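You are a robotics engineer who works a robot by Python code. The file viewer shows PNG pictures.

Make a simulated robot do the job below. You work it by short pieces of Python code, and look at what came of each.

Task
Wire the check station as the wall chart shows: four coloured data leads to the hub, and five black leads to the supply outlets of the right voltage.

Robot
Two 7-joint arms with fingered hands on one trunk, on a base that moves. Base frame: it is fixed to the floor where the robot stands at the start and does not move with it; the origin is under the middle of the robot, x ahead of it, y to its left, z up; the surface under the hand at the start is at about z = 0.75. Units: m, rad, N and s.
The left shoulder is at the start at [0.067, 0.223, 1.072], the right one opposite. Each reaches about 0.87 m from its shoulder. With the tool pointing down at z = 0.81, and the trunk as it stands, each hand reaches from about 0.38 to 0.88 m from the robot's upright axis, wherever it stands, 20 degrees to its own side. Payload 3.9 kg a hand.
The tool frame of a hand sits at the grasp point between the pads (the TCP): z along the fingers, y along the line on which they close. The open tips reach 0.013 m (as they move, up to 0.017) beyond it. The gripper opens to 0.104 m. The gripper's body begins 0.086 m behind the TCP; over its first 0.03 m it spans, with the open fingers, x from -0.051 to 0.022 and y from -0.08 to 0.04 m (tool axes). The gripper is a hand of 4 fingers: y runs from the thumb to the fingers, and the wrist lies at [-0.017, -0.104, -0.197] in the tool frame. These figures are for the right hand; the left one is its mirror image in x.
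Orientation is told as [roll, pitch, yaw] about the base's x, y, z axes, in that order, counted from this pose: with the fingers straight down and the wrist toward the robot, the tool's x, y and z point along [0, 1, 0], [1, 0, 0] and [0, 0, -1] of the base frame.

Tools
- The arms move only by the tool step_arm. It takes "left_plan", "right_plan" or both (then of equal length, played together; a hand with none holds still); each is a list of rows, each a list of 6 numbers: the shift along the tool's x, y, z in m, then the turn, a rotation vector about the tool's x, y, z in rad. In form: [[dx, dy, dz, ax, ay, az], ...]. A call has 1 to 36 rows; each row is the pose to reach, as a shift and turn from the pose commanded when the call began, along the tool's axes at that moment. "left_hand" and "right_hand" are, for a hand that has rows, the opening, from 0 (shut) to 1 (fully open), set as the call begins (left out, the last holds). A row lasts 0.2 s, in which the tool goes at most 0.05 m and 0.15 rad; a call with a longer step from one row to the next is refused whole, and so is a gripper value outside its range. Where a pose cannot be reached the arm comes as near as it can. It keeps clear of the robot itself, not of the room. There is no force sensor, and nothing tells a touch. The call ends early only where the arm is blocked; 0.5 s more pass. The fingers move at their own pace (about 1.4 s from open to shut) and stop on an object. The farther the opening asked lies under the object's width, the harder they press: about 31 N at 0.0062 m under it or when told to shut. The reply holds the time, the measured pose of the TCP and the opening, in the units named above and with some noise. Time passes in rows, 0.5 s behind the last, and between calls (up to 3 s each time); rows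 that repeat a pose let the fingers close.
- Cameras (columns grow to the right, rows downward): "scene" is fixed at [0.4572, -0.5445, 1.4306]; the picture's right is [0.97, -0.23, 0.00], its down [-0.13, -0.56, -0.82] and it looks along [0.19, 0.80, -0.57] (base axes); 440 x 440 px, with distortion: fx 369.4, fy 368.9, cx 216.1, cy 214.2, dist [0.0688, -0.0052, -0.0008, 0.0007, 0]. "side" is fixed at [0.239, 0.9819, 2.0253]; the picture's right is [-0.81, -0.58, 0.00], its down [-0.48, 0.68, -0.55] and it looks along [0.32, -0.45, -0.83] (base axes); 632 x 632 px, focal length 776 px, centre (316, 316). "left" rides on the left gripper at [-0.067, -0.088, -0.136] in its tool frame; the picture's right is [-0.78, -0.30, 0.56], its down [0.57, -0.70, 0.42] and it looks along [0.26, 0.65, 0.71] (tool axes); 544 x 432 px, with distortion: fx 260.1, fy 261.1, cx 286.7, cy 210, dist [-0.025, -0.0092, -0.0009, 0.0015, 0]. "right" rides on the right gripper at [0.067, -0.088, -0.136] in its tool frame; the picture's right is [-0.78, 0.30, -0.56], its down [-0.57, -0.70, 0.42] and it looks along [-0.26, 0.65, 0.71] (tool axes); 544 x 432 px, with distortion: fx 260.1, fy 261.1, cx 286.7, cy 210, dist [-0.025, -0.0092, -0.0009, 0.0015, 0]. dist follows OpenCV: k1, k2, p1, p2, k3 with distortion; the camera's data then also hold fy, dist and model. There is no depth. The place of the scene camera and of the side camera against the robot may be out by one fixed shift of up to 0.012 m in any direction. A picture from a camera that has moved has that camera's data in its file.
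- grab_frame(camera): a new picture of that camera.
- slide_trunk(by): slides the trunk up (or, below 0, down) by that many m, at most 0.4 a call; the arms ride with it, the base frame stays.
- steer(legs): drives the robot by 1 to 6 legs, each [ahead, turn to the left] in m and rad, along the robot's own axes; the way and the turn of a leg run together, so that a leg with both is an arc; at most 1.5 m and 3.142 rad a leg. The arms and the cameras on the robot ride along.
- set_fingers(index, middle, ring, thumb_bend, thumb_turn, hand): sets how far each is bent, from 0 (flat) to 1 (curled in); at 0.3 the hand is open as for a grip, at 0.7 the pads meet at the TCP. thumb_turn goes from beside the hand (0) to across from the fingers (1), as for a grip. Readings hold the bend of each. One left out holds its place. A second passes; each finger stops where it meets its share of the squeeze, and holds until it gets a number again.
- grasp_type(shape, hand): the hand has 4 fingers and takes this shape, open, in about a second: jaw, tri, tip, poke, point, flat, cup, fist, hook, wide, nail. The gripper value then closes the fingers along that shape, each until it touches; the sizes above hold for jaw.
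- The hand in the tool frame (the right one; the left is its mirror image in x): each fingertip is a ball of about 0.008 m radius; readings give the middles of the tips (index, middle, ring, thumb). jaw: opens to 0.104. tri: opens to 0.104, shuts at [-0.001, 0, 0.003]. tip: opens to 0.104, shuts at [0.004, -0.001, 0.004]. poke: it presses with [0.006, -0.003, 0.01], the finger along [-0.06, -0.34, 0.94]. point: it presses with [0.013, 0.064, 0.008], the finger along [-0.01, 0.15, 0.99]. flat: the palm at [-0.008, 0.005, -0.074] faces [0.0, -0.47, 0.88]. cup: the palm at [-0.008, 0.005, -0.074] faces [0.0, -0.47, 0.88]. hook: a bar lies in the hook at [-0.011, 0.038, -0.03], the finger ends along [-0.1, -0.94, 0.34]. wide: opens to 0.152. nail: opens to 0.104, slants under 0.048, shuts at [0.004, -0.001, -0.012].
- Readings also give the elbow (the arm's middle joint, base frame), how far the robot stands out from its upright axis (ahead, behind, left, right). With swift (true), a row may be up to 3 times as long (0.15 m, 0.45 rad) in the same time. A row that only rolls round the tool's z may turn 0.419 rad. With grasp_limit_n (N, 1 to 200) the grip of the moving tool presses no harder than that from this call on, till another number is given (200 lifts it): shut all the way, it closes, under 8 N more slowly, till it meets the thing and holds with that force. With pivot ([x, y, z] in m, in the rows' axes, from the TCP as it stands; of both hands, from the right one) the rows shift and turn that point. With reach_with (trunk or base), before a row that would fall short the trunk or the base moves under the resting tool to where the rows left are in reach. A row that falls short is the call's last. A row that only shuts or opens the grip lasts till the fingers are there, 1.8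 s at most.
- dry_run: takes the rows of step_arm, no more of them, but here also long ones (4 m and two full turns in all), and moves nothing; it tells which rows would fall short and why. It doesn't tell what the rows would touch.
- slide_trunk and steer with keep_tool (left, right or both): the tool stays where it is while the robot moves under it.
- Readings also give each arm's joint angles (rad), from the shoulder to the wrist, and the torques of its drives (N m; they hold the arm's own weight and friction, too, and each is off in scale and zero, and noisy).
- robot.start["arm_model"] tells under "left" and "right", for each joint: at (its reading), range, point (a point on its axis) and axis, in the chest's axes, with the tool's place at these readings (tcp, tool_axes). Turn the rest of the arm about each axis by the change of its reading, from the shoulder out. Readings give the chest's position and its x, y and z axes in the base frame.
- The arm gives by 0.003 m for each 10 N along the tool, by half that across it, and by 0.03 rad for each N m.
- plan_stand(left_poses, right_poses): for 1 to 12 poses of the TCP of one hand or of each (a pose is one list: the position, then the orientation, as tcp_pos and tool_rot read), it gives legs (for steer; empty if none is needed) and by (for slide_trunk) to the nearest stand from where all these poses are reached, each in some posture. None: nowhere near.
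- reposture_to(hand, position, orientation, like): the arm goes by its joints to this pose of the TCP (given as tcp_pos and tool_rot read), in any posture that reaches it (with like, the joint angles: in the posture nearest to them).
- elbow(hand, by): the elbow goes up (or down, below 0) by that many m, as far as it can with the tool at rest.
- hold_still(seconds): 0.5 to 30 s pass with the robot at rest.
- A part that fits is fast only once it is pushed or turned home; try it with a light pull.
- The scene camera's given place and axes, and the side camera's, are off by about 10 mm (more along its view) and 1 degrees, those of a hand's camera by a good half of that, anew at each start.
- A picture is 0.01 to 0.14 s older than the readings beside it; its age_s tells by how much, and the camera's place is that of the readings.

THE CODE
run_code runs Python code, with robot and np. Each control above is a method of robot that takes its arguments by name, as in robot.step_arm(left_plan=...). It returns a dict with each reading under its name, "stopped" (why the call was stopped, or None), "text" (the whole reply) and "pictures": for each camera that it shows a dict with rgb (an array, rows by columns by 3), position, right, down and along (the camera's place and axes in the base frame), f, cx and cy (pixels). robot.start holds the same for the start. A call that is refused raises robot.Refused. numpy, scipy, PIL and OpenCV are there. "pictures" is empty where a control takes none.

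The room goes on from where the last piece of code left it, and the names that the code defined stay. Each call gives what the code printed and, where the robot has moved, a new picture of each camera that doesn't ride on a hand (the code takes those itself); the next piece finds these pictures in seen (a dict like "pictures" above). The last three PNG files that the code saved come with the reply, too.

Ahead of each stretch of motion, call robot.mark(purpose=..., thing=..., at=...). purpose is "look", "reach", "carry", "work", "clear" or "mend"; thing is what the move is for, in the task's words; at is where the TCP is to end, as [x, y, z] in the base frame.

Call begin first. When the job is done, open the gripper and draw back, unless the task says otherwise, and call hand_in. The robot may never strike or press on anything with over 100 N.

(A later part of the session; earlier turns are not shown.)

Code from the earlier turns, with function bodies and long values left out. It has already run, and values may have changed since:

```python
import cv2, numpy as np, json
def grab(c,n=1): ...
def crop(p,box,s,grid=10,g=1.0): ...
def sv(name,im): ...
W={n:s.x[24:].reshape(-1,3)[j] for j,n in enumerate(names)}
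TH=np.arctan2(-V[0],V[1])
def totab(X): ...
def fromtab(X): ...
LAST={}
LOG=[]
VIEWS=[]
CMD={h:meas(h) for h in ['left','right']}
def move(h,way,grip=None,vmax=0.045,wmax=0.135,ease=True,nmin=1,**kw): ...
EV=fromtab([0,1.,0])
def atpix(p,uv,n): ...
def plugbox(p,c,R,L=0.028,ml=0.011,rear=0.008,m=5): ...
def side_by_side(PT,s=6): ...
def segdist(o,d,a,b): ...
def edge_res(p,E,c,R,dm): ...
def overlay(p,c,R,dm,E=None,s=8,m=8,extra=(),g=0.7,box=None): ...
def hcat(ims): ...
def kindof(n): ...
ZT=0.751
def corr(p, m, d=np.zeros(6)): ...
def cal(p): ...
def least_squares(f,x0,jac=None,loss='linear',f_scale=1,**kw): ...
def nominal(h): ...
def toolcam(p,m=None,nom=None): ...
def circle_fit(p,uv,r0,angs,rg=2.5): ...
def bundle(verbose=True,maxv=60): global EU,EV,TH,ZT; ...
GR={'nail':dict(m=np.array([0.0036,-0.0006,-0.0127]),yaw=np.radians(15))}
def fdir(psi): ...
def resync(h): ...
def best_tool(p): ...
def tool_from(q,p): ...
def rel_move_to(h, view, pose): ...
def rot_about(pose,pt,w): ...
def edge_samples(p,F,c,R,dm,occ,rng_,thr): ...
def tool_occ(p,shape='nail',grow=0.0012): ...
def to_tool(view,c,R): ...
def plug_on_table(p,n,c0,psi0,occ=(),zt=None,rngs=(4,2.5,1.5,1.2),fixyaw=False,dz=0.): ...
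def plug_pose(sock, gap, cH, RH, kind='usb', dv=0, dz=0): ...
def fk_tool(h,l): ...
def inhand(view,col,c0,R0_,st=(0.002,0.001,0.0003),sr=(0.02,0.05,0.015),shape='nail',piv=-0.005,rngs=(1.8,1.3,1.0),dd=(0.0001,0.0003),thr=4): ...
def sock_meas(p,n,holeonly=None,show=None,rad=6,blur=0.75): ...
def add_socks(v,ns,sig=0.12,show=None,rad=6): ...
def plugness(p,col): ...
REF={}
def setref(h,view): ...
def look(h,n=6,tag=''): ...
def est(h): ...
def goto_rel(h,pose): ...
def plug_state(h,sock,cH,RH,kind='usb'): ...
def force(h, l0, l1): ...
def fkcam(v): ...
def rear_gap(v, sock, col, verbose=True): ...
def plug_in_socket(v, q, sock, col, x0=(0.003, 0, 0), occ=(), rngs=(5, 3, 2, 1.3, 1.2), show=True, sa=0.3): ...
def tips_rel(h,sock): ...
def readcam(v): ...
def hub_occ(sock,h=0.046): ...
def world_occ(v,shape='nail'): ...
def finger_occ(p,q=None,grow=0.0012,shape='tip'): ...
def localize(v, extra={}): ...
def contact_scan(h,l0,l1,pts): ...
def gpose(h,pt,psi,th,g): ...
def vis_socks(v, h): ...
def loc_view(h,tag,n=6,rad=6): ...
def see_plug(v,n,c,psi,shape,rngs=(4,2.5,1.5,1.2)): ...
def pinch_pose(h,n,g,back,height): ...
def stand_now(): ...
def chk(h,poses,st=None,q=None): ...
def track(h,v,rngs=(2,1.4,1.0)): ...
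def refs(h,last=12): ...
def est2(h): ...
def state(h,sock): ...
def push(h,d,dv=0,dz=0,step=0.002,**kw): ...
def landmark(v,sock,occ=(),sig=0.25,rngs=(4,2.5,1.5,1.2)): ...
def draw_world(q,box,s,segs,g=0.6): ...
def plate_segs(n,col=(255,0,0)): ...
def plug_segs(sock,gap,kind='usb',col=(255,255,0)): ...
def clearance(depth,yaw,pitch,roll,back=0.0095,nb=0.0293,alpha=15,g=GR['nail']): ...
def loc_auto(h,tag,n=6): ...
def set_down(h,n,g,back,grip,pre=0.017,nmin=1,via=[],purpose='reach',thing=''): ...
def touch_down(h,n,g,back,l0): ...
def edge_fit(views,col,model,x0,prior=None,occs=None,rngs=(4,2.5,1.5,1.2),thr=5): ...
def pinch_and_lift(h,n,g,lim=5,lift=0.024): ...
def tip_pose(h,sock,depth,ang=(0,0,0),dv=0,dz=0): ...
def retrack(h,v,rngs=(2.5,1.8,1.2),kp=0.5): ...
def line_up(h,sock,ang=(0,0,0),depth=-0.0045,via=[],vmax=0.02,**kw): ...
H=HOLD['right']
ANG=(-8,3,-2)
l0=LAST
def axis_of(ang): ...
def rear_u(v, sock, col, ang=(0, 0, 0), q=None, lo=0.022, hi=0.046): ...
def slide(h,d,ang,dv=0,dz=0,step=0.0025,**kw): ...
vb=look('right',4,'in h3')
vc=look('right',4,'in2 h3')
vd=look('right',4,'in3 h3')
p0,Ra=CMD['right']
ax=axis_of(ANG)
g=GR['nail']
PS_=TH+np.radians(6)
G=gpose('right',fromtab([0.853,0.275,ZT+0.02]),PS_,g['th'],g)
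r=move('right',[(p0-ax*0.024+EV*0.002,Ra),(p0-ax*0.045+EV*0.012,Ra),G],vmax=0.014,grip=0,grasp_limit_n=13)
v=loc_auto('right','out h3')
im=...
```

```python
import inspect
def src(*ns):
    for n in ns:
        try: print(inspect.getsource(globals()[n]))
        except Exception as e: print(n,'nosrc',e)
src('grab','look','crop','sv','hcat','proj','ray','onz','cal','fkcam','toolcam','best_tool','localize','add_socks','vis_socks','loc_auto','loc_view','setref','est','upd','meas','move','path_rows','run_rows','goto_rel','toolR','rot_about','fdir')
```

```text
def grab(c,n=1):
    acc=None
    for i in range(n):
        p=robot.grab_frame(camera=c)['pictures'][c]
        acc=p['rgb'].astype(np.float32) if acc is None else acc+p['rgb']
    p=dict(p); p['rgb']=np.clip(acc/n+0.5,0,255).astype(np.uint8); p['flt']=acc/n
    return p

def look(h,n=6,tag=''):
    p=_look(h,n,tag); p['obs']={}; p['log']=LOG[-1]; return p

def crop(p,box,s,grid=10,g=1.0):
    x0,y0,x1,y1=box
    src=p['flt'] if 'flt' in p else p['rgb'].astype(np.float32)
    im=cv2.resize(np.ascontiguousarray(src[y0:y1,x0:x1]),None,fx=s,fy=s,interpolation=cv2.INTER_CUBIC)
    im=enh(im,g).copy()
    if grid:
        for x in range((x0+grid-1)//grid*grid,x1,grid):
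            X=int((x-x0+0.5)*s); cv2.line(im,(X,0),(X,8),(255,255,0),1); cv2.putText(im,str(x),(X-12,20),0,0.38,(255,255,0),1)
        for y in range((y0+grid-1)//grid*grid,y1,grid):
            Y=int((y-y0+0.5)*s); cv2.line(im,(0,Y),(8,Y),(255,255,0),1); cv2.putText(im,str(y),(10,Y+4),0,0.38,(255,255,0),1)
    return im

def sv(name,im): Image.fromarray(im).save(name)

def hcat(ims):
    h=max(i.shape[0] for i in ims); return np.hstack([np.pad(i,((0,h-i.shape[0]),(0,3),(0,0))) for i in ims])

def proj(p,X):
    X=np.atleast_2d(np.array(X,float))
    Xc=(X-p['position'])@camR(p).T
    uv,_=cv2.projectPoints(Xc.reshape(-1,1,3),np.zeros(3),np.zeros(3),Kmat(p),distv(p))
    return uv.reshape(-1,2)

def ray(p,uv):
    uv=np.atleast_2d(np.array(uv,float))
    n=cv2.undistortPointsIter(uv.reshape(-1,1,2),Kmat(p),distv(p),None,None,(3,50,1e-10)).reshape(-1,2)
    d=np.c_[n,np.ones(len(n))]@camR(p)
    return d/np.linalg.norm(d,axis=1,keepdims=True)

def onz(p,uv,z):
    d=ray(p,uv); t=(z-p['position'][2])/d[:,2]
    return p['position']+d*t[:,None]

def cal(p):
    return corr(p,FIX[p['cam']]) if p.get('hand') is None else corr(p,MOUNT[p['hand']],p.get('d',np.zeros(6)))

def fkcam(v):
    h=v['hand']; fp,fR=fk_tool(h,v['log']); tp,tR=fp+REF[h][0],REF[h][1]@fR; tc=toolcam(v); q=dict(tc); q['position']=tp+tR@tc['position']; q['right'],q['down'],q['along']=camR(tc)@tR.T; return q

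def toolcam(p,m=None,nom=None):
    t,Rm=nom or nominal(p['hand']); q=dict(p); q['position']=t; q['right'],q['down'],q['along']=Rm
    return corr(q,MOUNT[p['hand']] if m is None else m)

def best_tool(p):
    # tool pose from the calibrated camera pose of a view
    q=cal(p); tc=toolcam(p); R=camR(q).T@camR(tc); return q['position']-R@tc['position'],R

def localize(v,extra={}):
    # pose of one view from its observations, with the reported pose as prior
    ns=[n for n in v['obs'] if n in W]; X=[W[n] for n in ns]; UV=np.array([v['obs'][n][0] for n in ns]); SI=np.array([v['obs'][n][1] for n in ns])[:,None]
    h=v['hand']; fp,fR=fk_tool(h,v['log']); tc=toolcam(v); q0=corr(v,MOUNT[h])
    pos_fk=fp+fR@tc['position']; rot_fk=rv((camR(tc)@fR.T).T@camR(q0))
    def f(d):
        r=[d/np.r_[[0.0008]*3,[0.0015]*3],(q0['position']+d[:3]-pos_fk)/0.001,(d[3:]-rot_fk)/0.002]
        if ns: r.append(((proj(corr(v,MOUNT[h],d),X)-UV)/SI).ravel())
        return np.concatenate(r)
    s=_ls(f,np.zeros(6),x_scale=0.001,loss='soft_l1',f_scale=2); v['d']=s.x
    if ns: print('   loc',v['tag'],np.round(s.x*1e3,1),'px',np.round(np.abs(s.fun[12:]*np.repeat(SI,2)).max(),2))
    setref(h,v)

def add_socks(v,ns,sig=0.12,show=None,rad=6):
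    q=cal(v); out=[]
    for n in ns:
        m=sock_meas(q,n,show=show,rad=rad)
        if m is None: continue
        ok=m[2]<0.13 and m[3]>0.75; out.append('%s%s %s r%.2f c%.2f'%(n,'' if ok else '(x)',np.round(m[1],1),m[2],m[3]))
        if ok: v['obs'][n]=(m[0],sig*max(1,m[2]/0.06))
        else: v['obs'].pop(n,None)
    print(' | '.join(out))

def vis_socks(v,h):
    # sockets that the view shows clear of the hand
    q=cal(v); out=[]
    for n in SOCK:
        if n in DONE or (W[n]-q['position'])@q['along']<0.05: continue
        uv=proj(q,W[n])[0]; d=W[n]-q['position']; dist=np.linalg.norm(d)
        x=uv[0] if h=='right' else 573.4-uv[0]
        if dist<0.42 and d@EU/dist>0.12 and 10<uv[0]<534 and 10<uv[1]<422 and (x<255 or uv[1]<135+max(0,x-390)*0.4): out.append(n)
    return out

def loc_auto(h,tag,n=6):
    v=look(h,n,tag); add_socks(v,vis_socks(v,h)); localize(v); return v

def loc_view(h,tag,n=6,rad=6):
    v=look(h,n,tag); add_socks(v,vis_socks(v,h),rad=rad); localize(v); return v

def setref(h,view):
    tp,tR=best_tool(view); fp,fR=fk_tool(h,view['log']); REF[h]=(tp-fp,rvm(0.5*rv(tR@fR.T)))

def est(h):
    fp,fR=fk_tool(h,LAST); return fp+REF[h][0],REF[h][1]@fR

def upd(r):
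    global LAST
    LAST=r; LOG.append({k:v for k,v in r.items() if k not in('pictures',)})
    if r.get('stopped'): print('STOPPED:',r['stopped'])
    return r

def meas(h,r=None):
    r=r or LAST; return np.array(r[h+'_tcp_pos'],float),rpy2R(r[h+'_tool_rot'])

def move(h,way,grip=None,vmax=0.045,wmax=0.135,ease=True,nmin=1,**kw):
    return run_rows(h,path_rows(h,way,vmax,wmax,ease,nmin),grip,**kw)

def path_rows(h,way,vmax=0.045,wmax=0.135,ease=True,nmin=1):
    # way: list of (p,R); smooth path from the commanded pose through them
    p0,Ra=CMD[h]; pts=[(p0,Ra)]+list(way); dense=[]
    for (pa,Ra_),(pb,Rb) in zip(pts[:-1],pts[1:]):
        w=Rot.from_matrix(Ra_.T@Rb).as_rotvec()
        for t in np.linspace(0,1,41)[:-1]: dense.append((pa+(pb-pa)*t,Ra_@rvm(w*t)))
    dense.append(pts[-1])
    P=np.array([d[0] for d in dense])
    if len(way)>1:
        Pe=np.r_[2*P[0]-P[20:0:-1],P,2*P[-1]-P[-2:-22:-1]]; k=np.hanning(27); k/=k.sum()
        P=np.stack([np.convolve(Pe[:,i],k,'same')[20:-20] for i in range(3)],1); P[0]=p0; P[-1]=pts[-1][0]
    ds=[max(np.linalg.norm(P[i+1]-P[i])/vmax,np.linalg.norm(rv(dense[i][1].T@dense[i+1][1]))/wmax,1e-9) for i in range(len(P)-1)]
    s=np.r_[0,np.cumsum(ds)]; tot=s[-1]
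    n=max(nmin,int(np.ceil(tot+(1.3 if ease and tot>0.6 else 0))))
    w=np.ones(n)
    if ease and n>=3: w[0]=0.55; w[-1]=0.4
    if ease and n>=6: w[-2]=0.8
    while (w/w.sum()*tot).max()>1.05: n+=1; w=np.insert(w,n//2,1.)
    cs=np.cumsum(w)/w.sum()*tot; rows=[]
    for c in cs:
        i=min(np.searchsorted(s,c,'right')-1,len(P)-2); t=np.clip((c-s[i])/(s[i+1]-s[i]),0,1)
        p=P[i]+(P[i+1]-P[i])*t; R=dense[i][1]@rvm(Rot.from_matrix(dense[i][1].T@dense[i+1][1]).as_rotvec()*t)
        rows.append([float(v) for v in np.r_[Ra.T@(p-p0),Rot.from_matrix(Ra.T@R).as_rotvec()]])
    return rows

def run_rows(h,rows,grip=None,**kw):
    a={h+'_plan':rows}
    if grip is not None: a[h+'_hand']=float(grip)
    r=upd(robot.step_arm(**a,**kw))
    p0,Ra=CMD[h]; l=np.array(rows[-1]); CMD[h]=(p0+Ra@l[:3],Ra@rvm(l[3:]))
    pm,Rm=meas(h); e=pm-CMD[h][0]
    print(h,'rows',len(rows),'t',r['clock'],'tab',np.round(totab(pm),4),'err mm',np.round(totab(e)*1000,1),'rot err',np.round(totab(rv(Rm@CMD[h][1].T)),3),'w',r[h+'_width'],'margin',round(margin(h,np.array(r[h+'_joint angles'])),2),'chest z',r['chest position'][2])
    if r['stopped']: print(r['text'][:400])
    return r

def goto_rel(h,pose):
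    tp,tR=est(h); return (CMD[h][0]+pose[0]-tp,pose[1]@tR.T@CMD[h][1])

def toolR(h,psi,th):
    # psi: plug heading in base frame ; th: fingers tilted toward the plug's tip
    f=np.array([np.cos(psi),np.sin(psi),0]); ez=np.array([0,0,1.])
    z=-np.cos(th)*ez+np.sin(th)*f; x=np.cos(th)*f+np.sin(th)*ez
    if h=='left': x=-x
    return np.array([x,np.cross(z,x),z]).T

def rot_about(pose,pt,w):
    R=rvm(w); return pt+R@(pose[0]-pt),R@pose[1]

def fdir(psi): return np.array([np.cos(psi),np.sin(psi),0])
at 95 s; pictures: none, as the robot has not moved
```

```python
S=grab('scene',6); D_=grab('side',6); v=look('right',6,'ctx')
sv('a.png',crop(S,(0,60,440,400),4,20,0.8))
sv('b.png',crop(v,(0,0,544,432),3,20,0.7))
sv('c.png',crop(D_,(100,100,560,560),3,20,0.8))
print(W['h3'],totab(W['h3']))
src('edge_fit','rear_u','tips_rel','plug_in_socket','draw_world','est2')
```

```text
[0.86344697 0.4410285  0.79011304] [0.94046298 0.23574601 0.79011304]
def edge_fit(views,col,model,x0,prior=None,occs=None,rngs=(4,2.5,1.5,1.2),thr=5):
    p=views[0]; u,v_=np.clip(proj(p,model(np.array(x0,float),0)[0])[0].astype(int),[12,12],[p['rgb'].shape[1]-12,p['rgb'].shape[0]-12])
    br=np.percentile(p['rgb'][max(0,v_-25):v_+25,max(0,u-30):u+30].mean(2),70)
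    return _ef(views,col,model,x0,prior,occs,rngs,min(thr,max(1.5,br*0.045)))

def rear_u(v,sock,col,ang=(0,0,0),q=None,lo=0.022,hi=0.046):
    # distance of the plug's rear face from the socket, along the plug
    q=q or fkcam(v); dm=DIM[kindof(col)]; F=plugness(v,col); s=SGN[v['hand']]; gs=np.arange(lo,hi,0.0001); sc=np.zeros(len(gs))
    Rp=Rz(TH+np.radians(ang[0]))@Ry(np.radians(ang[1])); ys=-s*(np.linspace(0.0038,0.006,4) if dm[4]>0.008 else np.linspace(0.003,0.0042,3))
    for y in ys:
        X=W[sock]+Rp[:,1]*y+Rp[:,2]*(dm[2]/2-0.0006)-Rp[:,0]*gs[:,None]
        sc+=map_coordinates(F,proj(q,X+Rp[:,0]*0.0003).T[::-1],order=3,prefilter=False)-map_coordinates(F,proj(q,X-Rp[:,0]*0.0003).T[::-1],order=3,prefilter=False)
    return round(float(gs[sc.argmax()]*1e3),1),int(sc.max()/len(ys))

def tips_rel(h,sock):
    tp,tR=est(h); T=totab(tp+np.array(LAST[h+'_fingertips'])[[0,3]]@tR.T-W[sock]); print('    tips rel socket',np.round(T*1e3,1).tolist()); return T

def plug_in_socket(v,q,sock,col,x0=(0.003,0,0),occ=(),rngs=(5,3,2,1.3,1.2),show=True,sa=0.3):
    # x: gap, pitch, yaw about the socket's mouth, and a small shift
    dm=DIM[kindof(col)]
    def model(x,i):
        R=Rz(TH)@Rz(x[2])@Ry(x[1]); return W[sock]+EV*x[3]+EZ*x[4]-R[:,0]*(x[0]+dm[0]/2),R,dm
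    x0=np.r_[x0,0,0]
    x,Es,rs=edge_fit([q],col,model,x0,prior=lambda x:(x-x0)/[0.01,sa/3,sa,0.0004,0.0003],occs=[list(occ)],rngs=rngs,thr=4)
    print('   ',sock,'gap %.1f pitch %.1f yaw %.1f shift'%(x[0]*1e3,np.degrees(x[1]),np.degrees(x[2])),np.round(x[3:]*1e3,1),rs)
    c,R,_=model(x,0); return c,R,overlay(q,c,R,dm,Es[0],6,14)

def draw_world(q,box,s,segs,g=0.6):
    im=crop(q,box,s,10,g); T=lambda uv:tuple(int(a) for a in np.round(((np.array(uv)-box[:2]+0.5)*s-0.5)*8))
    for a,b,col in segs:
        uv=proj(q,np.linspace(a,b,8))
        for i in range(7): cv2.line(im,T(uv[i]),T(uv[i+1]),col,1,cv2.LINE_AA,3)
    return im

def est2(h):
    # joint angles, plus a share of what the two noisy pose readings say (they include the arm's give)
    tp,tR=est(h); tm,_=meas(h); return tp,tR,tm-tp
at 95 s; pictures: a.png, b.png, c.png
```

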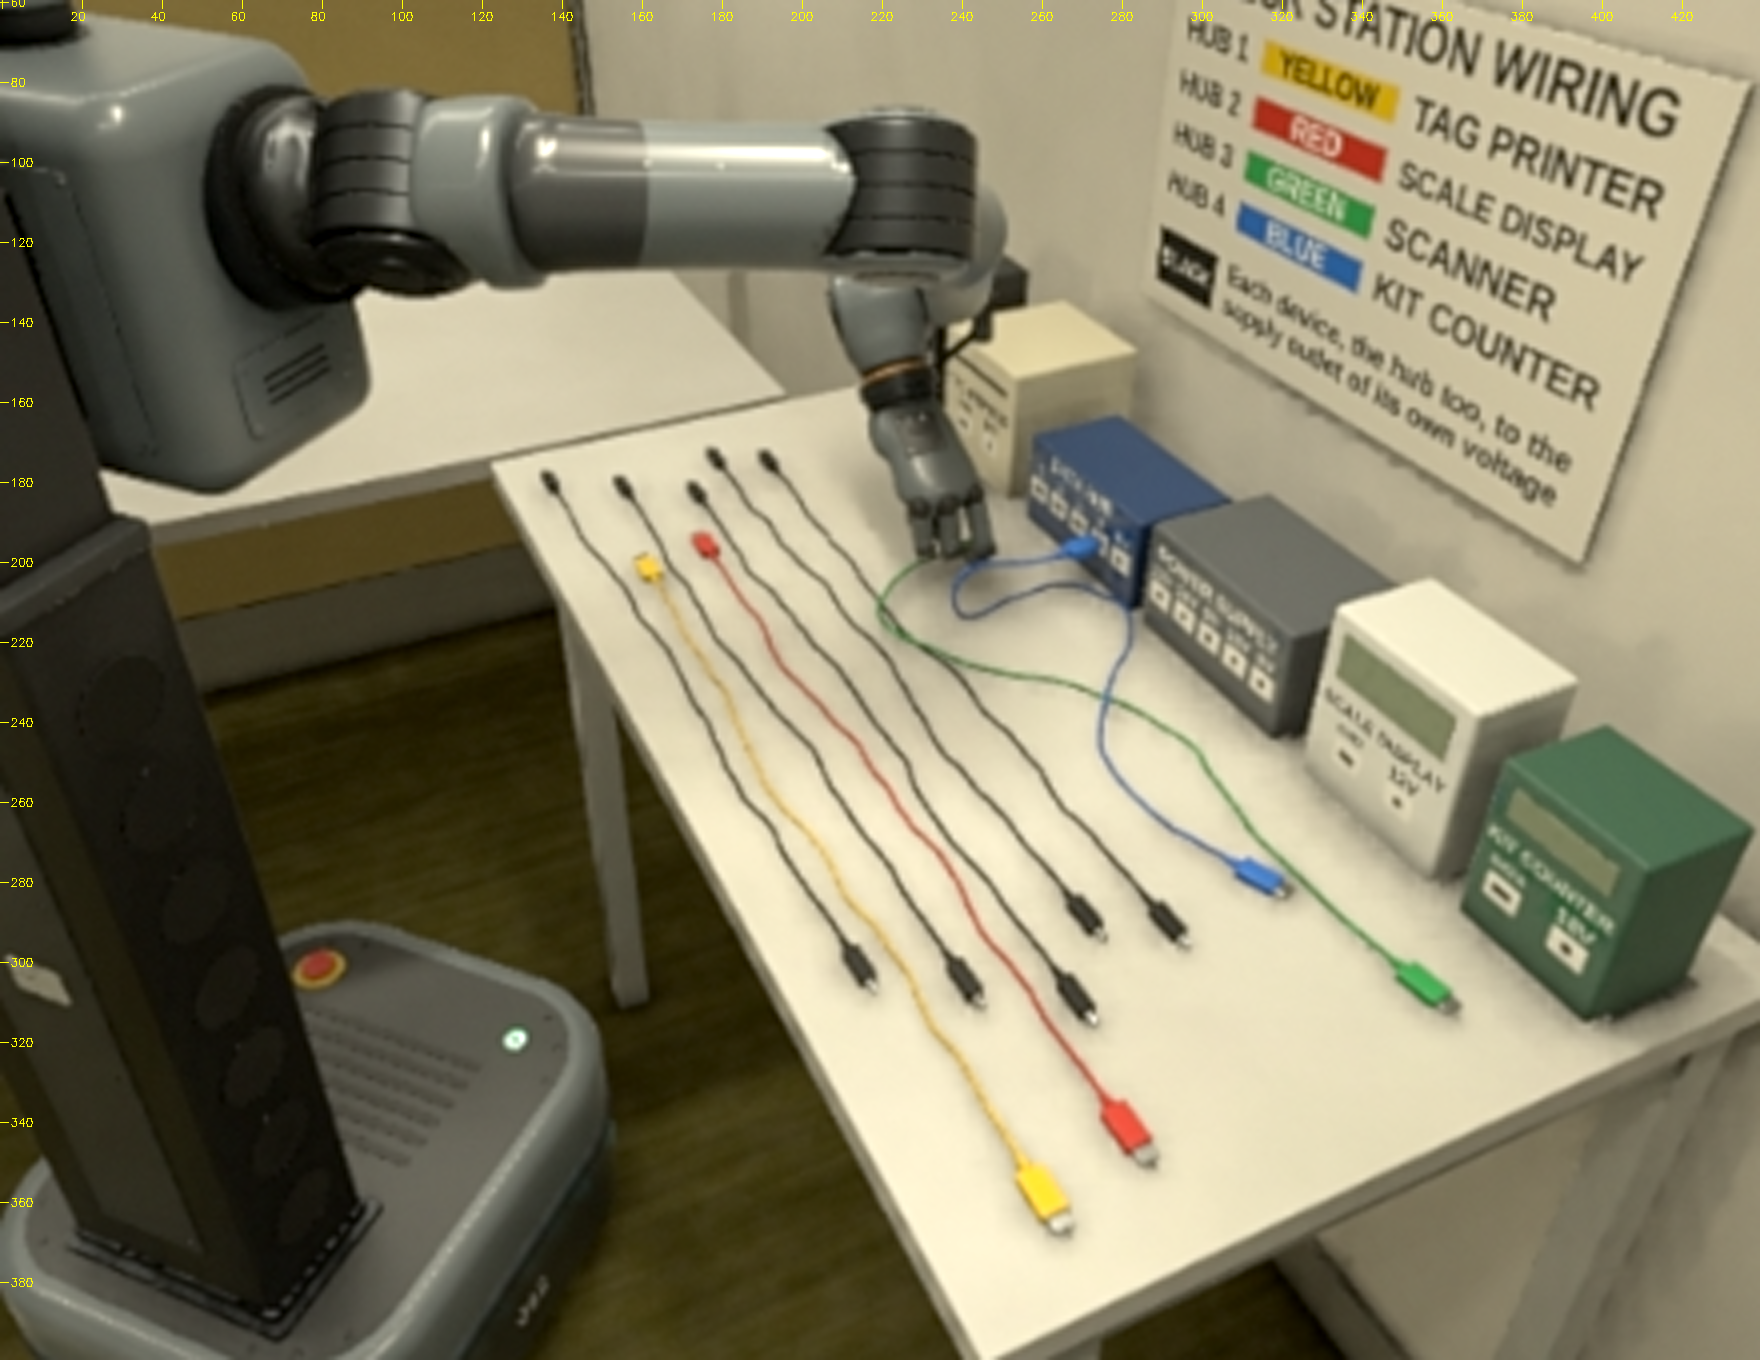

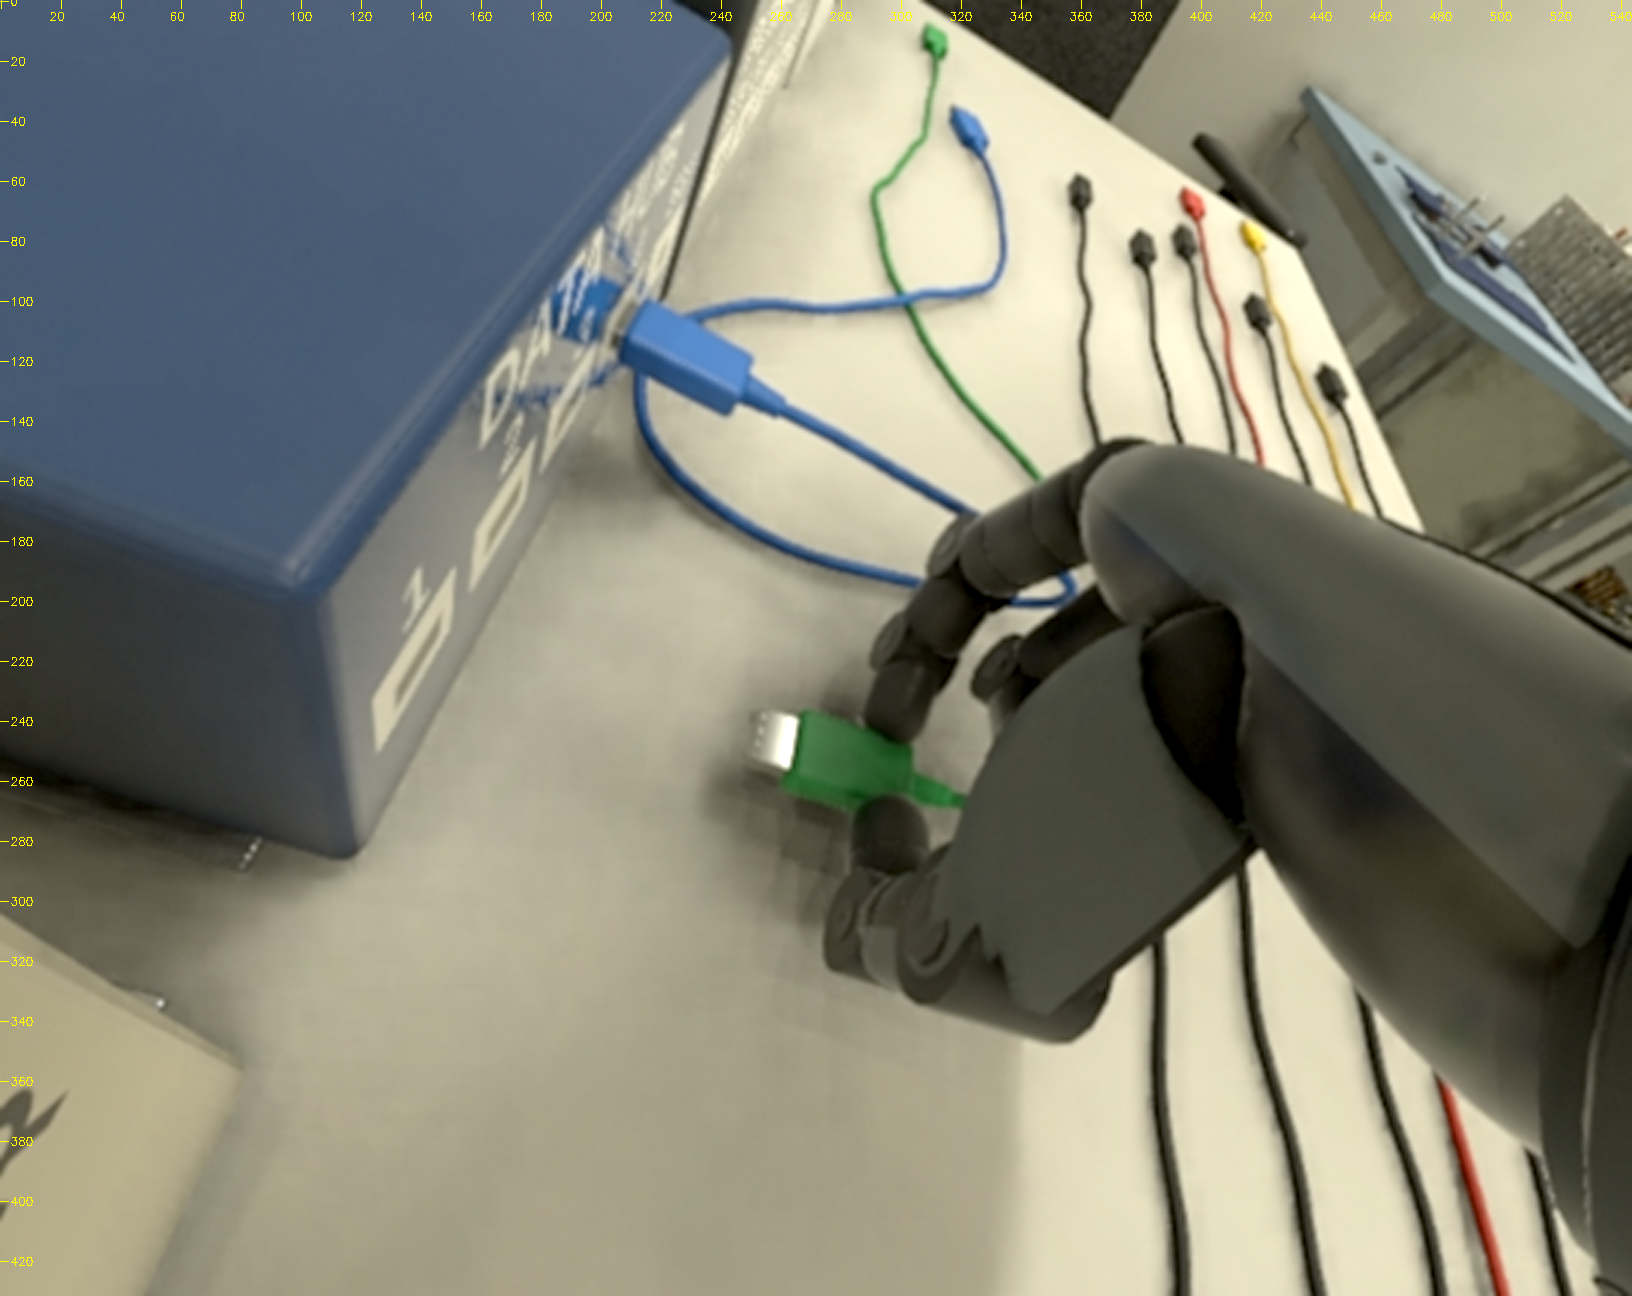

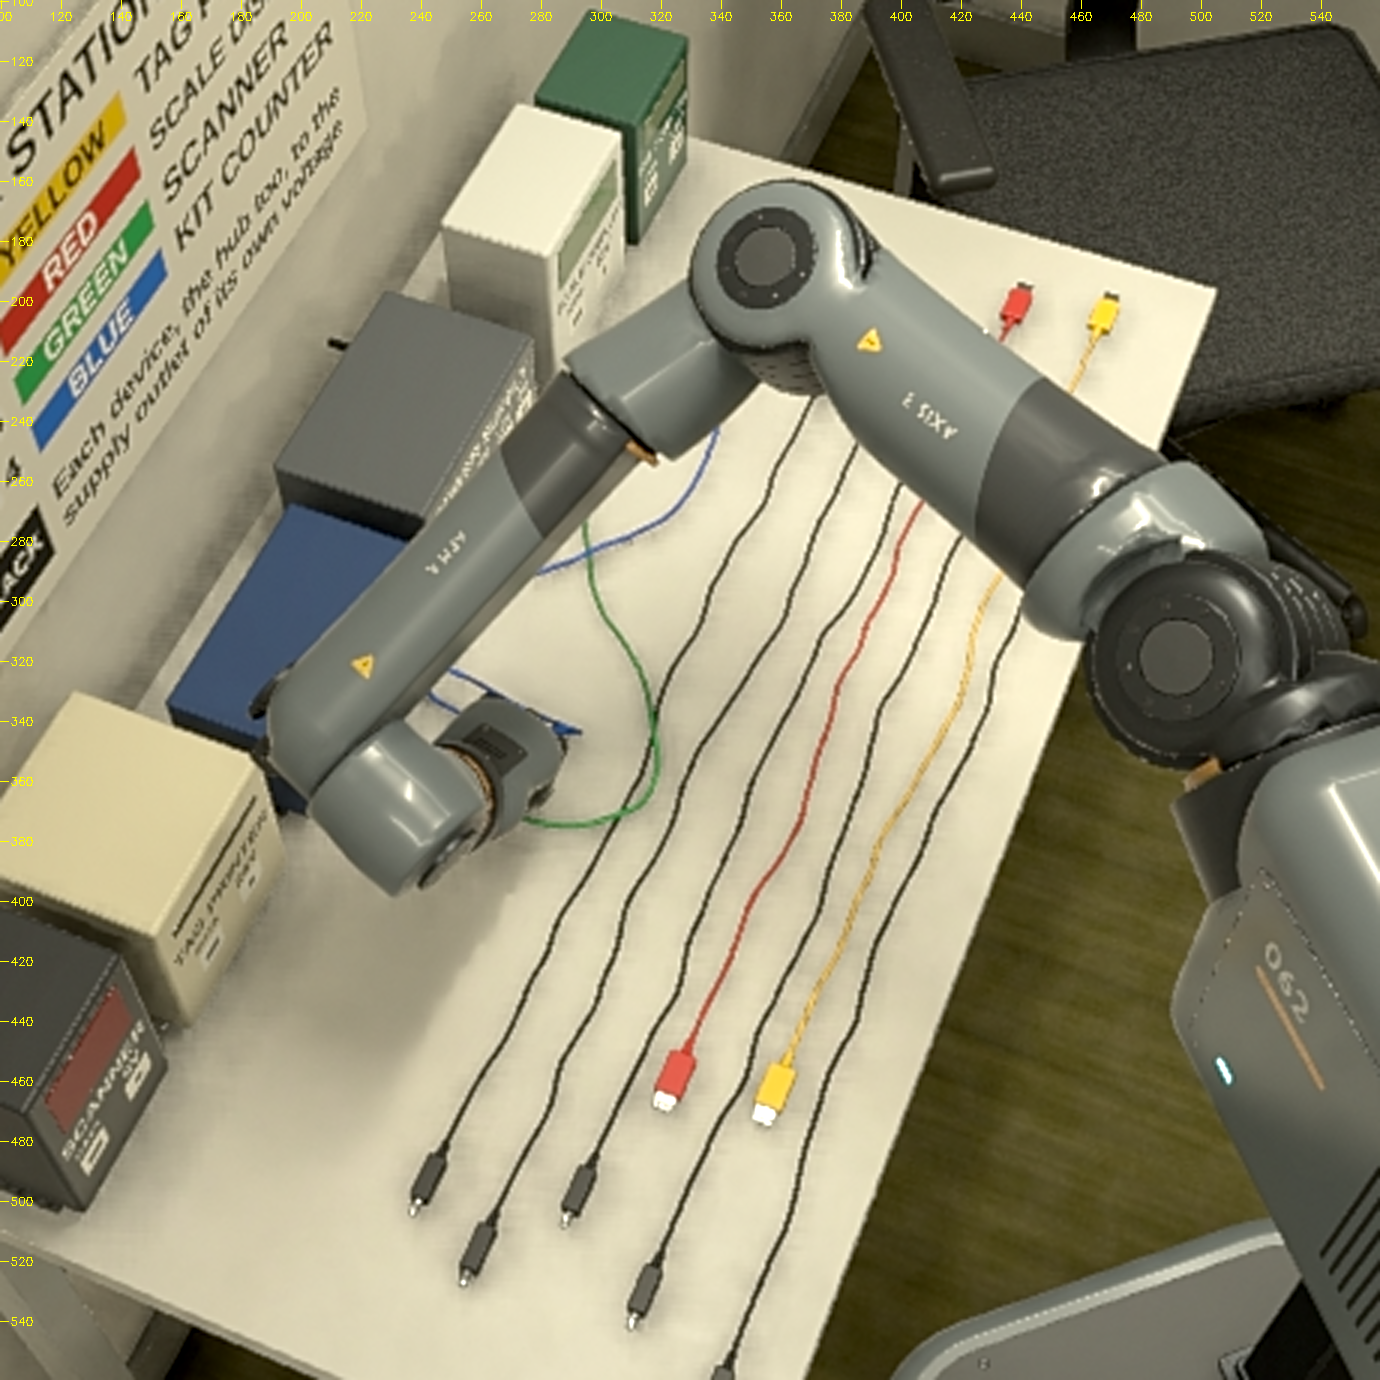

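```python
import time
prev=None
for i,l in enumerate(LOG):
    p,R=fk_tool('right',l); p=p+REF['right'][0]; T=np.array(l['right_fingertips'])[[0,3]]
    Tw=totab(p+T@R.T)
    print(i,l['clock'],l['right_shape'],l['right_width'],l['right_bend'][0],l['right_bend'][3:],'tool',np.round(T*1e3,1).tolist(),'tab',np.round((Tw-[0.9405,0.205,0.790])*1e3,1).tolist(),l['right_joint torques'][:5])
print(VIEWS and [(v['id'],v['tag']) for v in VIEWS])
print(robot.start['arm_model']['right'] if 'arm_model' in robot.start else '')
```

```text
21.4, 1.5]] tab [[-103.0, 190.6, -22.3], [-145.1, 188.9, -21.2]] [7.64, 7.86, 7.14, -0.9, -0.02]
31 52.5 tip 0.0306 0.6 [0.58, 1.0] tool [[9.1, 19.7, 3.7], [-0.3, -23.1, 2.5]] tab [[-104.9, 195.2, -6.0], [-148.6, 192.7, -4.5]] [8.98, 7.8, 7.71, -1.24, -0.14]
32 53.4 nail 0.0917 0.32 [0.35, 0.98] tool [[11.7, 56.8, 3.1], [0.3, -60.4, 1.0]] tab [[-67.8, 191.6, -6.3], [-185.2, 199.0, -1.6]] [8.94, 7.92, 7.49, -1.03, 0.0]
33 55.3 nail 0.0259 0.72 [0.5, 1.0] tool [[8.9, 17.5, -12.1], [0.5, -22.3, -13.6]] tab [[-106.0, 193.6, -23.7], [-146.6, 190.4, -23.6]] [8.76, 7.35, 7.56, -0.82, -0.2]
34 56.3 nail 0.024 0.71 [0.5, 1.0] tool [[9.3, 19.4, -12.2], [0.5, -20.9, -12.5]] tab [[-105.3, 192.7, -29.3], [-146.4, 189.3, -30.7]] [7.27, 6.91, 5.98, -1.36, -0.15]
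35 57.2 nail 0.0165 0.74 [0.5, 1.0] tool [[8.1, 11.2, -12.2], [1.2, -17.9, -13.3]] tab [[-112.9, 192.3, -30.8], [-142.7, 189.2, -31.1]] [7.8, 6.66, 5.79, 0.14, 0.01]
36 58.4 nail 0.0126 0.74 [0.5, 1.0] tool [[8.1, 11.2, -12.2], [0.5, -16.3, -12.6]] tab [[-112.5, 190.9, -7.4], [-140.8, 187.0, -8.5]] [8.61, 6.65, 7.12, -0.53, 0.0]
37 62.0 nail 0.0113 0.74 [0.5, 1.0] tool [[7.8, 11.6, -10.9], [-0.3, -16.0, -14.3]] tab [[-121.4, 27.0, 17.5], [-115.3, 55.2, 19.5]] [10.03, 10.15, 7.9, -1.93, 0.5]
38 63.7 nail 0.0113 0.74 [0.5, 1.0] tool [[7.8, 11.6, -10.9], [-0.3, -16.0, -14.3]] tab [[-41.0, 24.6, 4.8], [-34.6, 52.8, 6.8]] [11.72, 10.05, 7.64, -1.82, 0.25]
39 64.2 nail 0.0113 0.74 [0.5, 1.0] tool [[7.8, 11.6, -10.9], [-0.3, -16.0, -14.3]] tab [[-39.6, 22.9, 4.5], [-33.2, 51.1, 6.2]] [12.14, 9.54, 7.34, -1.9, 0.37]
40 64.8 nail 0.0113 0.74 [0.5, 1.0] tool [[7.8, 11.6, -10.9], [-0.3, -16.0, -14.3]] tab [[-37.8, 25.7, 5.0], [-31.5, 53.9, 6.9]] [11.78, 10.33, 7.88, -1.93, 0.29]
41 66.1 nail 0.0114 0.74 [0.5, 1.0] tool [[7.8, 11.6, -10.9], [-1.3, -15.8, -13.7]] tab [[-32.4, 22.9, 2.5], [-27.0, 51.3, 3.6]] [12.99, 11.06, 8.02, -2.39, -0.33]
42 66.8 nail 0.0105 0.74 [0.5, 1.0] tool [[8.0, 10.9, -11.0], [-1.3, -15.8, -13.7]] tab [[-31.3, 24.1, 3.1], [-26.3, 52.1, 4.1]] [13.69, 11.23, 8.35, -2.72, -0.5]
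43 68.2 nail 0.0203 0.72 [0.5, 1.0] tool [[9.1, 17.1, -11.2], [0.1, -19.5, -14.3]] tab [[-47.5, 20.6, -0.1], [-37.5, 57.0, 1.3]] [11.61, 9.73, 7.72, -2.04, 0.4]
44 69.7 nail 0.0206 0.72 [0.5, 1.0] tool [[9.1, 17.1, -11.2], [0.1, -19.5, -14.3]] tab [[-89.4, 69.0, 34.3], [-86.4, 106.6, 31.8]] [12.04, 7.81, 8.14, -1.23, 0.52]
45 71.0 nail 0.0206 0.72 [0.5, 1.0] tool [[9.1, 17.1, -11.2], [0.1, -19.5, -14.3]] tab [[-89.7, 70.5, 35.9], [-86.8, 108.2, 33.4]] [12.31, 7.9, 7.69, -1.43, 0.36]
46 72.3 fingers 0.0055 0.59 [0.79, 0.96] tool [[8.4, 26.1, -0.3], [11.2, 6.0, -5.4]] tab [[-91.8, 60.9, 26.6], [-83.3, 79.8, 29.7]] [12.87, 8.86, 7.69, -0.65, 0.39]
47 73.2 fingers 0.0243 0.44 [0.77, 0.96] tool [[10.9, 41.3, 4.1], [10.2, 2.7, -1.1]] tab [[-93.8, 45.2, 24.4], [-82.7, 82.5, 25.0]] [12.52, 8.74, 7.98, -0.68, 0.43]
48 74.6 fingers 0.0246 0.44 [0.78, 0.96] tool [[10.9, 41.3, 4.1], [10.2, 2.7, -1.1]] tab [[-32.7, 35.8, -18.3], [-32.0, 74.8, -18.4]] [13.35, 9.61, 7.86, -0.33, 0.09]
49 75.9 fingers 0.0239 0.44 [0.78, 0.96] tool [[10.9, 41.3, 4.1], [10.2, 2.9, -2.0]] tab [[-33.2, 36.8, -30.2], [-32.7, 75.7, -29.4]] [10.96, 7.78, 5.85, -0.05, 0.59]
50 77.2 fingers 0.0136 0.54 [0.78, 0.96] tool [[8.7, 27.4, 4.0], [10.1, 0.7, -0.7]] tab [[-35.1, 47.8, -30.4], [-32.8, 74.9, -29.3]] [10.51, 5.1, 6.01, 0.0, 0.99]
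51 79.1 fingers 0.0072 0.55 [0.71, 0.97] tool [[8.9, 26.0, 4.0], [9.4, 5.4, -1.1]] tab [[-75.7, 39.9, -5.8], [-74.7, 61.0, -3.4]] [12.21, 8.87, 7.35, -1.07, 0.27]
52 80.4 fingers 0.0072 0.55 [0.71, 0.97] tool [[8.9, 26.0, 4.0], [9.4, 5.4, -1.1]] tab [[-88.7, 59.3, -23.4], [-92.1, 80.1, -21.1]] [11.25, 8.33, 7.6, 0.35, 0.26]
53 81.9 nail 0.0337 0.71 [0.43, 1.0] tool [[8.8, 21.5, -11.6], [0.2, -24.9, -13.2]] tab [[-96.2, 50.5, 10.7], [-98.1, 97.7, 10.7]] [10.9, 8.27, 7.65, -0.83, 0.26]
54 83.0 nail 0.0244 0.71 [0.5, 1.0] tool [[8.9, 19.1, -11.1], [1.2, -20.7, -13.3]] tab [[-89.9, 51.4, -22.8], [-93.3, 91.9, -22.1]] [11.24, 9.73, 7.23, -0.07, 0.21]
55 84.3 nail 0.0245 0.71 [0.5, 1.0] tool [[8.9, 19.1, -11.1], [1.2, -20.7, -13.3]] tab [[-89.5, 49.7, -31.2], [-92.4, 90.1, -30.6]] [10.55, 8.89, 6.09, -0.87, 0.19]
56 85.6 nail 0.0144 0.74 [0.5, 1.0] tool [[7.8, 12.2, -12.4], [1.9, -17.4, -14.2]] tab [[-90.1, 58.1, -31.3], [-92.5, 88.2, -30.7]] [9.85, 9.12, 6.15, 0.15, 0.35]
57 86.9 nail 0.0125 0.74 [0.5, 1.0] tool [[7.8, 12.2, -12.4], [0.1, -17.3, -13.9]] tab [[-90.0, 56.7, -8.0], [-94.2, 86.9, -8.1]] [11.62, 9.18, 7.22, -0.27, 0.32]
58 88.7 nail 0.0114 0.74 [0.5, 1.0] tool [[8.0, 11.3, -11.7], [0.1, -17.3, -13.9]] tab [[-42.8, 22.5, 6.9], [-36.5, 51.5, 6.6]] [12.19, 10.3, 7.52, -1.81, 0.27]
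59 90.2 nail 0.0113 0.74 [0.5, 1.0] tool [[8.0, 11.3, -11.7], [0.1, -16.1, -13.5]] tab [[-33.0, 20.9, 5.7], [-27.2, 48.8, 5.0]] [13.47, 11.01, 7.84, -1.67, -0.22]
60 91.6 nail 0.0093 0.74 [0.5, 1.0] tool [[7.4, 11.4, -10.8], [-1.8, -15.4, -14.7]] tab [[-30.5, 21.7, 6.1], [-26.2, 49.9, 7.3]] [13.67, 11.74, 7.68, -3.17, -0.95]
61 92.8 nail 0.0094 0.74 [0.5, 1.0] tool [[8.1, 10.4, -11.9], [-2.6, -13.5, -14.7]] tab [[-27.7, 21.3, 7.3], [-26.1, 47.6, 7.5]] [14.56, 12.72, 8.13, -4.08, -1.48]
62 94.8 nail 0.0105 0.74 [0.5, 1.0] tool [[7.2, 10.7, -11.3], [1.0, -16.7, -12.5]] tab [[-87.4, 56.9, -21.0], [-88.8, 85.0, -20.8]] [10.63, 10.28, 8.05, -0.56, 0.39]
[(0, 'start'), (1, 'start'), (2, 'standA'), (3, 'standA'), (4, 'standA nail'), (5, 'above Bl'), (6, 'pre Bl'), (7, 'down Bl'), (8, 'pinch Bl'), (9, 'down2 Bl'), (10, 'pinch2 Bl'), (11, 'lift Bl'), (12, 'firm Bl'), (13, 'pre h4'), (14, 'at h4'), (15, 'in h4'), (16, 'home h4'), (17, 'home2 h4'), (18, 'pull h4'), (19, 'back h4'), (20, 'fork h4'), (21, 'fork2 h4'), (22, 'fork3 h4'), (23, 'fork4 h4'), (24, 'pull2 h4'), (25, 'after h4'), (26, 'pre Gl'), (27, 'down Gl'), (28, 'pinch Gl'), (29, 'lift Gl'), (30, 'above Gl 2'), (31, 'pre Gl 2'), (32, 'down Gl 2'), (33, 'pinch Gl'), (34, 'lift Gl'), (35, 'pre h3'), (36, 'at h3'), (37, 'in h3'), (38, 'in2 h3'), (39, 'back h3'), (40, 'above Gl 3'), (41, 'fingers'), (42, 'pre Gl 3'), (43, 'lift Gl 3'), (44, 'above Gl 4'), (45, 'pre Gl'), (46, 'down Gl'), (47, 'pinch Gl'), (48, 'lift Gl'), (49, 'at h3'), (50, 'in h3'), (51, 'in2 h3'), (52, 'in3 h3'), (53, 'out h3'), (54, 'ctx')]
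{'at': [1.87448, 0.72501, -1.03847, 1.55038, -1.79612, 1.71932, -1.95233], 'range': [[-1.15192, 2.96706], [-0.40143, 2.56563], [-2.56563, 2.56563], [0.03491, 2.51327], [-2.86234, 2.86234], [-2.00713, 2.00713], [-3.00197, 3.00197]], 'point': [[0.0698, -0.1537, 0.0001], [0.0894, -0.2153, 0.0255], [0.1649, -0.2425, 0.0587], [0.3464, -0.2785, 0.146], [0.3945, -0.1883, 0.1942], [0.3964, 0.0474, 0.2387], [0.4295, 0.0474, 0.1947]], 'axis': [[0.0, -0.9554, 0.2954], [0.2991, -0.2819, -0.9116], [0.8693, -0.3135, 0.3822], [-0.4575, -0.2173, 0.8623], [0.2049, 0.9178, 0.3401], [-0.7412, 0.3725, -0.5585], [0.6019, 0.0003, -0.7986]], 'slides': [False, False, False, False, False, False, False], 'tcp': [0.5009, 0.0643, 0.0421], 'tool_axes': [[-0.0001, 1.0, 0.0003], [1.0, 0.0001, 0.0001], [0.0001, 0.0003, -1.0]], 'A': array([[ 0.00000000e+00, -9.55375963e-01,  2.95392568e-01],
       [ 2.99108528e-01, -2.81908037e-01, -9.11625991e-01],
       [ 8.69281928e-01, -3.13493483e-01,  3.82192054e-01],
       [-4.57480139e-01, -2.17290567e-01,  8.62262566e-01],
       [ 2.04899092e-01,  9.17795934e-01,  3.40098493e-01],
       [-7.41179270e-01,  3.72489582e-01, -5.58484379e-01],
       [ 6.01886259e-01,  2.99993151e-04, -7.98581769e-01]]), 'P': array([[ 6.980e-02, -1.537e-01,  1.000e-04],
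       [ 8.940e-02, -2.153e-01,  2.550e-02],
       [ 1.649e-01, -2.425e-01,  5.870e-02],
       [ 3.464e-01, -2.785e-01,  1.460e-01],
       [ 3.945e-01, -1.883e-01,  1.942e-01],
       [ 3.964e-01,  4.740e-02,  2.387e-01],
       [ 4.295e-01,  4.740e-02,  1.947e-01]]), 'lo': array([-1.15192, -0.40143, -2.56563,  0.03491, -2.86234, -2.00713,
       -3.00197]), 'hi': array([2.96706, 2.56563, 2.56563, 2.51327, 2.86234, 2.00713, 3.00197])}
at 95 s; pictures: none, as the robot has not moved
```

```python
for i,l in enumerate(LOG[:27]):
    p,R=fk_tool('right',l); p=p+REF['right'][0]; T=np.array(l['right_fingertips'])[[0,3]]
    Tw=totab(p+T@R.T)
    print(i,l['clock'],l['right_shape'],l['right_width'],l['right_bend'][0],l['right_bend'][3:],np.round(T*1e3,1).tolist(),'tab',np.round((Tw-[0.9405,0.205,0.790])*1e3,1).tolist(),force('right',LOG[13],l) if i>13 else '')
ims=[crop(VIEWS[i],(200,170,350,330),4,0,0.6) for i in (14,16,17)]; ims2=[crop(VIEWS[i],(200,170,350,330),4,0,0.6) for i in (20,22,23)]
sv('a.png',np.vstack([hcat(ims),hcat(ims2)]))
ims=[crop(VIEWS[i],(200,170,350,330),4,0,0.6) for i in (4,6,7)]; ims2=[crop(VIEWS[i],(200,170,350,330),4,0,0.6) for i in (49,51,52)]
sv('b.png',np.vstack([hcat(ims),hcat(ims2)]))
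```

```text
0 0.0 jaw 0.1037 0.3 [0.3, 0.98] [[11.9, 58.6, 2.9], [-0.3, -59.6, 1.3]] tab [[-379.0, -255.2, 320.9], [-496.9, -240.7, 322.6]] 
1 6.9 jaw 0.1037 0.3 [0.3, 0.98] [[11.9, 58.6, 2.9], [-0.3, -59.6, 1.3]] tab [[-335.1, 591.2, 321.2], [-414.7, 503.0, 322.9]] 
2 7.8 nail 0.0981 0.32 [0.3, 0.98] [[12.3, 57.9, 3.2], [-0.3, -59.6, 1.3]] tab [[-335.1, 591.0, 320.7], [-414.0, 502.9, 322.7]] 
3 10.9 nail 0.0283 0.71 [0.5, 1.0] [[8.3, 21.7, -12.2], [-0.4, -22.9, -12.9]] tab [[-80.9, 297.5, 76.2], [-125.5, 288.8, 75.7]] 
4 12.2 nail 0.0283 0.71 [0.5, 1.0] [[8.3, 21.7, -12.2], [-0.4, -22.9, -12.9]] tab [[-72.3, 307.6, -15.1], [-117.7, 307.1, -14.0]] 
5 13.5 nail 0.0283 0.71 [0.5, 1.0] [[8.3, 21.7, -12.2], [-0.4, -22.9, -12.9]] tab [[-70.6, 304.6, -31.4], [-116.0, 304.1, -30.3]] 
6 15.0 nail 0.0131 0.74 [0.5, 1.0] [[8.0, 11.4, -11.8], [1.4, -16.6, -14.6]] tab [[-80.7, 306.3, -31.5], [-109.4, 304.5, -28.6]] 
7 15.9 nail 0.022 0.73 [0.5, 1.0] [[8.5, 14.5, -11.8], [-0.7, -20.9, -14.5]] tab [[-78.0, 306.0, -31.8], [-114.5, 302.7, -31.1]] 
8 16.6 nail 0.0142 0.74 [0.5, 1.0] [[8.0, 11.0, -10.8], [1.2, -18.0, -13.5]] tab [[-83.1, 307.0, -32.1], [-113.0, 304.9, -30.9]] 
9 17.7 nail 0.0113 0.74 [0.5, 1.0] [[8.0, 11.0, -10.8], [0.5, -18.2, -12.7]] tab [[-82.2, 307.2, -9.4], [-112.3, 304.6, -9.1]] 
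10 18.9 nail 0.0107 0.74 [0.5, 1.0] [[8.1, 9.6, -12.4], [-0.2, -18.7, -12.6]] tab [[-83.9, 307.9, 3.4], [-113.2, 304.6, 1.9]] 
11 22.2 nail 0.0098 0.74 [0.5, 1.0] [[8.1, 9.9, -10.9], [0.3, -18.0, -12.0]] tab [[-113.6, -14.8, 14.5], [-112.4, 14.2, 14.2]] 
12 23.8 nail 0.0098 0.74 [0.5, 1.0] [[8.1, 9.9, -10.9], [0.0, -17.9, -12.7]] tab [[-31.3, -12.2, 5.2], [-31.0, 16.8, 5.6]] 
13 24.6 nail 0.0097 0.74 [0.5, 1.0] [[8.1, 9.9, -10.9], [0.0, -17.9, -12.7]] tab [[-32.1, -14.6, 4.8], [-32.0, 14.4, 4.9]] 
14 25.9 nail 0.0097 0.74 [0.5, 1.0] [[8.1, 9.9, -10.9], [0.0, -17.9, -12.7]] tab [[-27.0, -14.6, 4.7], [-26.9, 14.4, 4.9]] [-1.8 -0.3 -0.5]
15 26.9 nail 0.009 0.74 [0.5, 1.0] [[8.1, 9.9, -10.9], [-1.3, -17.3, -13.0]] tab [[-20.8, -13.3, 5.4], [-22.2, 15.5, 5.6]] [-7.  -0.7 -0.4]
16 27.8 nail 0.009 0.74 [0.5, 1.0] [[8.1, 9.9, -10.9], [-1.3, -17.3, -13.0]] tab [[-16.8, -13.8, 5.1], [-18.3, 15.0, 5.3]] [-8.3  0.8  0. ]
17 28.8 nail 0.0091 0.74 [0.5, 1.0] [[8.1, 9.9, -10.9], [0.1, -16.6, -12.8]] tab [[-21.6, -13.3, 4.8], [-22.0, 14.5, 5.1]] [ 3.5  1.7 -1.9]
18 30.1 nail 0.0237 0.72 [0.5, 1.0] [[8.8, 17.0, -11.2], [0.8, -22.0, -12.9]] tab [[-47.2, -23.8, 3.6], [-43.9, 15.9, 3.4]] [ 0.7 -0.4 -1.4]
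19 31.2 nail 0.0088 0.75 [0.5, 1.0] [[8.1, 8.3, -12.2], [0.6, -13.9, -14.4]] tab [[-41.8, -11.5, 3.3], [-42.8, 12.0, 4.0]] [ 0.5  0.  -1. ]
20 32.5 nail 0.008 0.74 [0.5, 1.0] [[8.5, 10.7, -11.4], [-2.3, -13.3, -12.8]] tab [[-34.4, -13.2, 1.5], [-38.0, 12.9, 0.9]] [-8.   2.2 -0.9]
21 34.0 nail 0.0029 0.75 [0.54, 1.0] [[8.5, 10.7, -11.4], [-4.4, -7.1, -15.3]] tab [[-31.4, -21.6, 1.4], [-38.8, -0.6, 3.1]] [-12.7  -4.9   1.1]
22 35.3 nail 0.0017 0.74 [0.54, 1.0] [[7.7, 10.3, -11.3], [-4.3, -5.7, -15.6]] tab [[-29.7, -18.2, 0.9], [-36.8, 0.8, 3.1]] [-11.5  -6.5   1.2]
23 36.8 nail 0.0018 0.76 [0.54, 1.0] [[7.7, 6.6, -11.8], [1.1, -8.2, -14.7]] tab [[-38.1, -8.3, 2.1], [-40.4, 7.9, 3.7]] [ 2.9 -0.8  0.7]
24 38.7 nail 0.0215 0.72 [0.5, 1.0] [[9.3, 18.4, -12.2], [0.3, -18.7, -12.4]] tab [[-108.8, 33.8, 68.6], [-125.0, 68.4, 68.9]] [-1.6  0.1  6.7]
25 39.6 tip 0.0899 0.33 [0.36, 0.98] [[12.2, 57.3, 2.6], [0.5, -58.2, 2.1]] tab [[-92.5, 0.9, 52.8], [-128.3, 111.1, 60.5]] [-2.5  0.7  8.3]
26 45.9 tip 0.0261 0.61 [0.6, 1.0] [[8.8, 20.5, 3.9], [-0.6, -22.4, 3.2]] tab [[-103.2, 194.5, -11.8], [-147.0, 191.3, -10.8]] [-1.4 -5.3  8.4]
at 95 s; pictures: a.png, b.png
```

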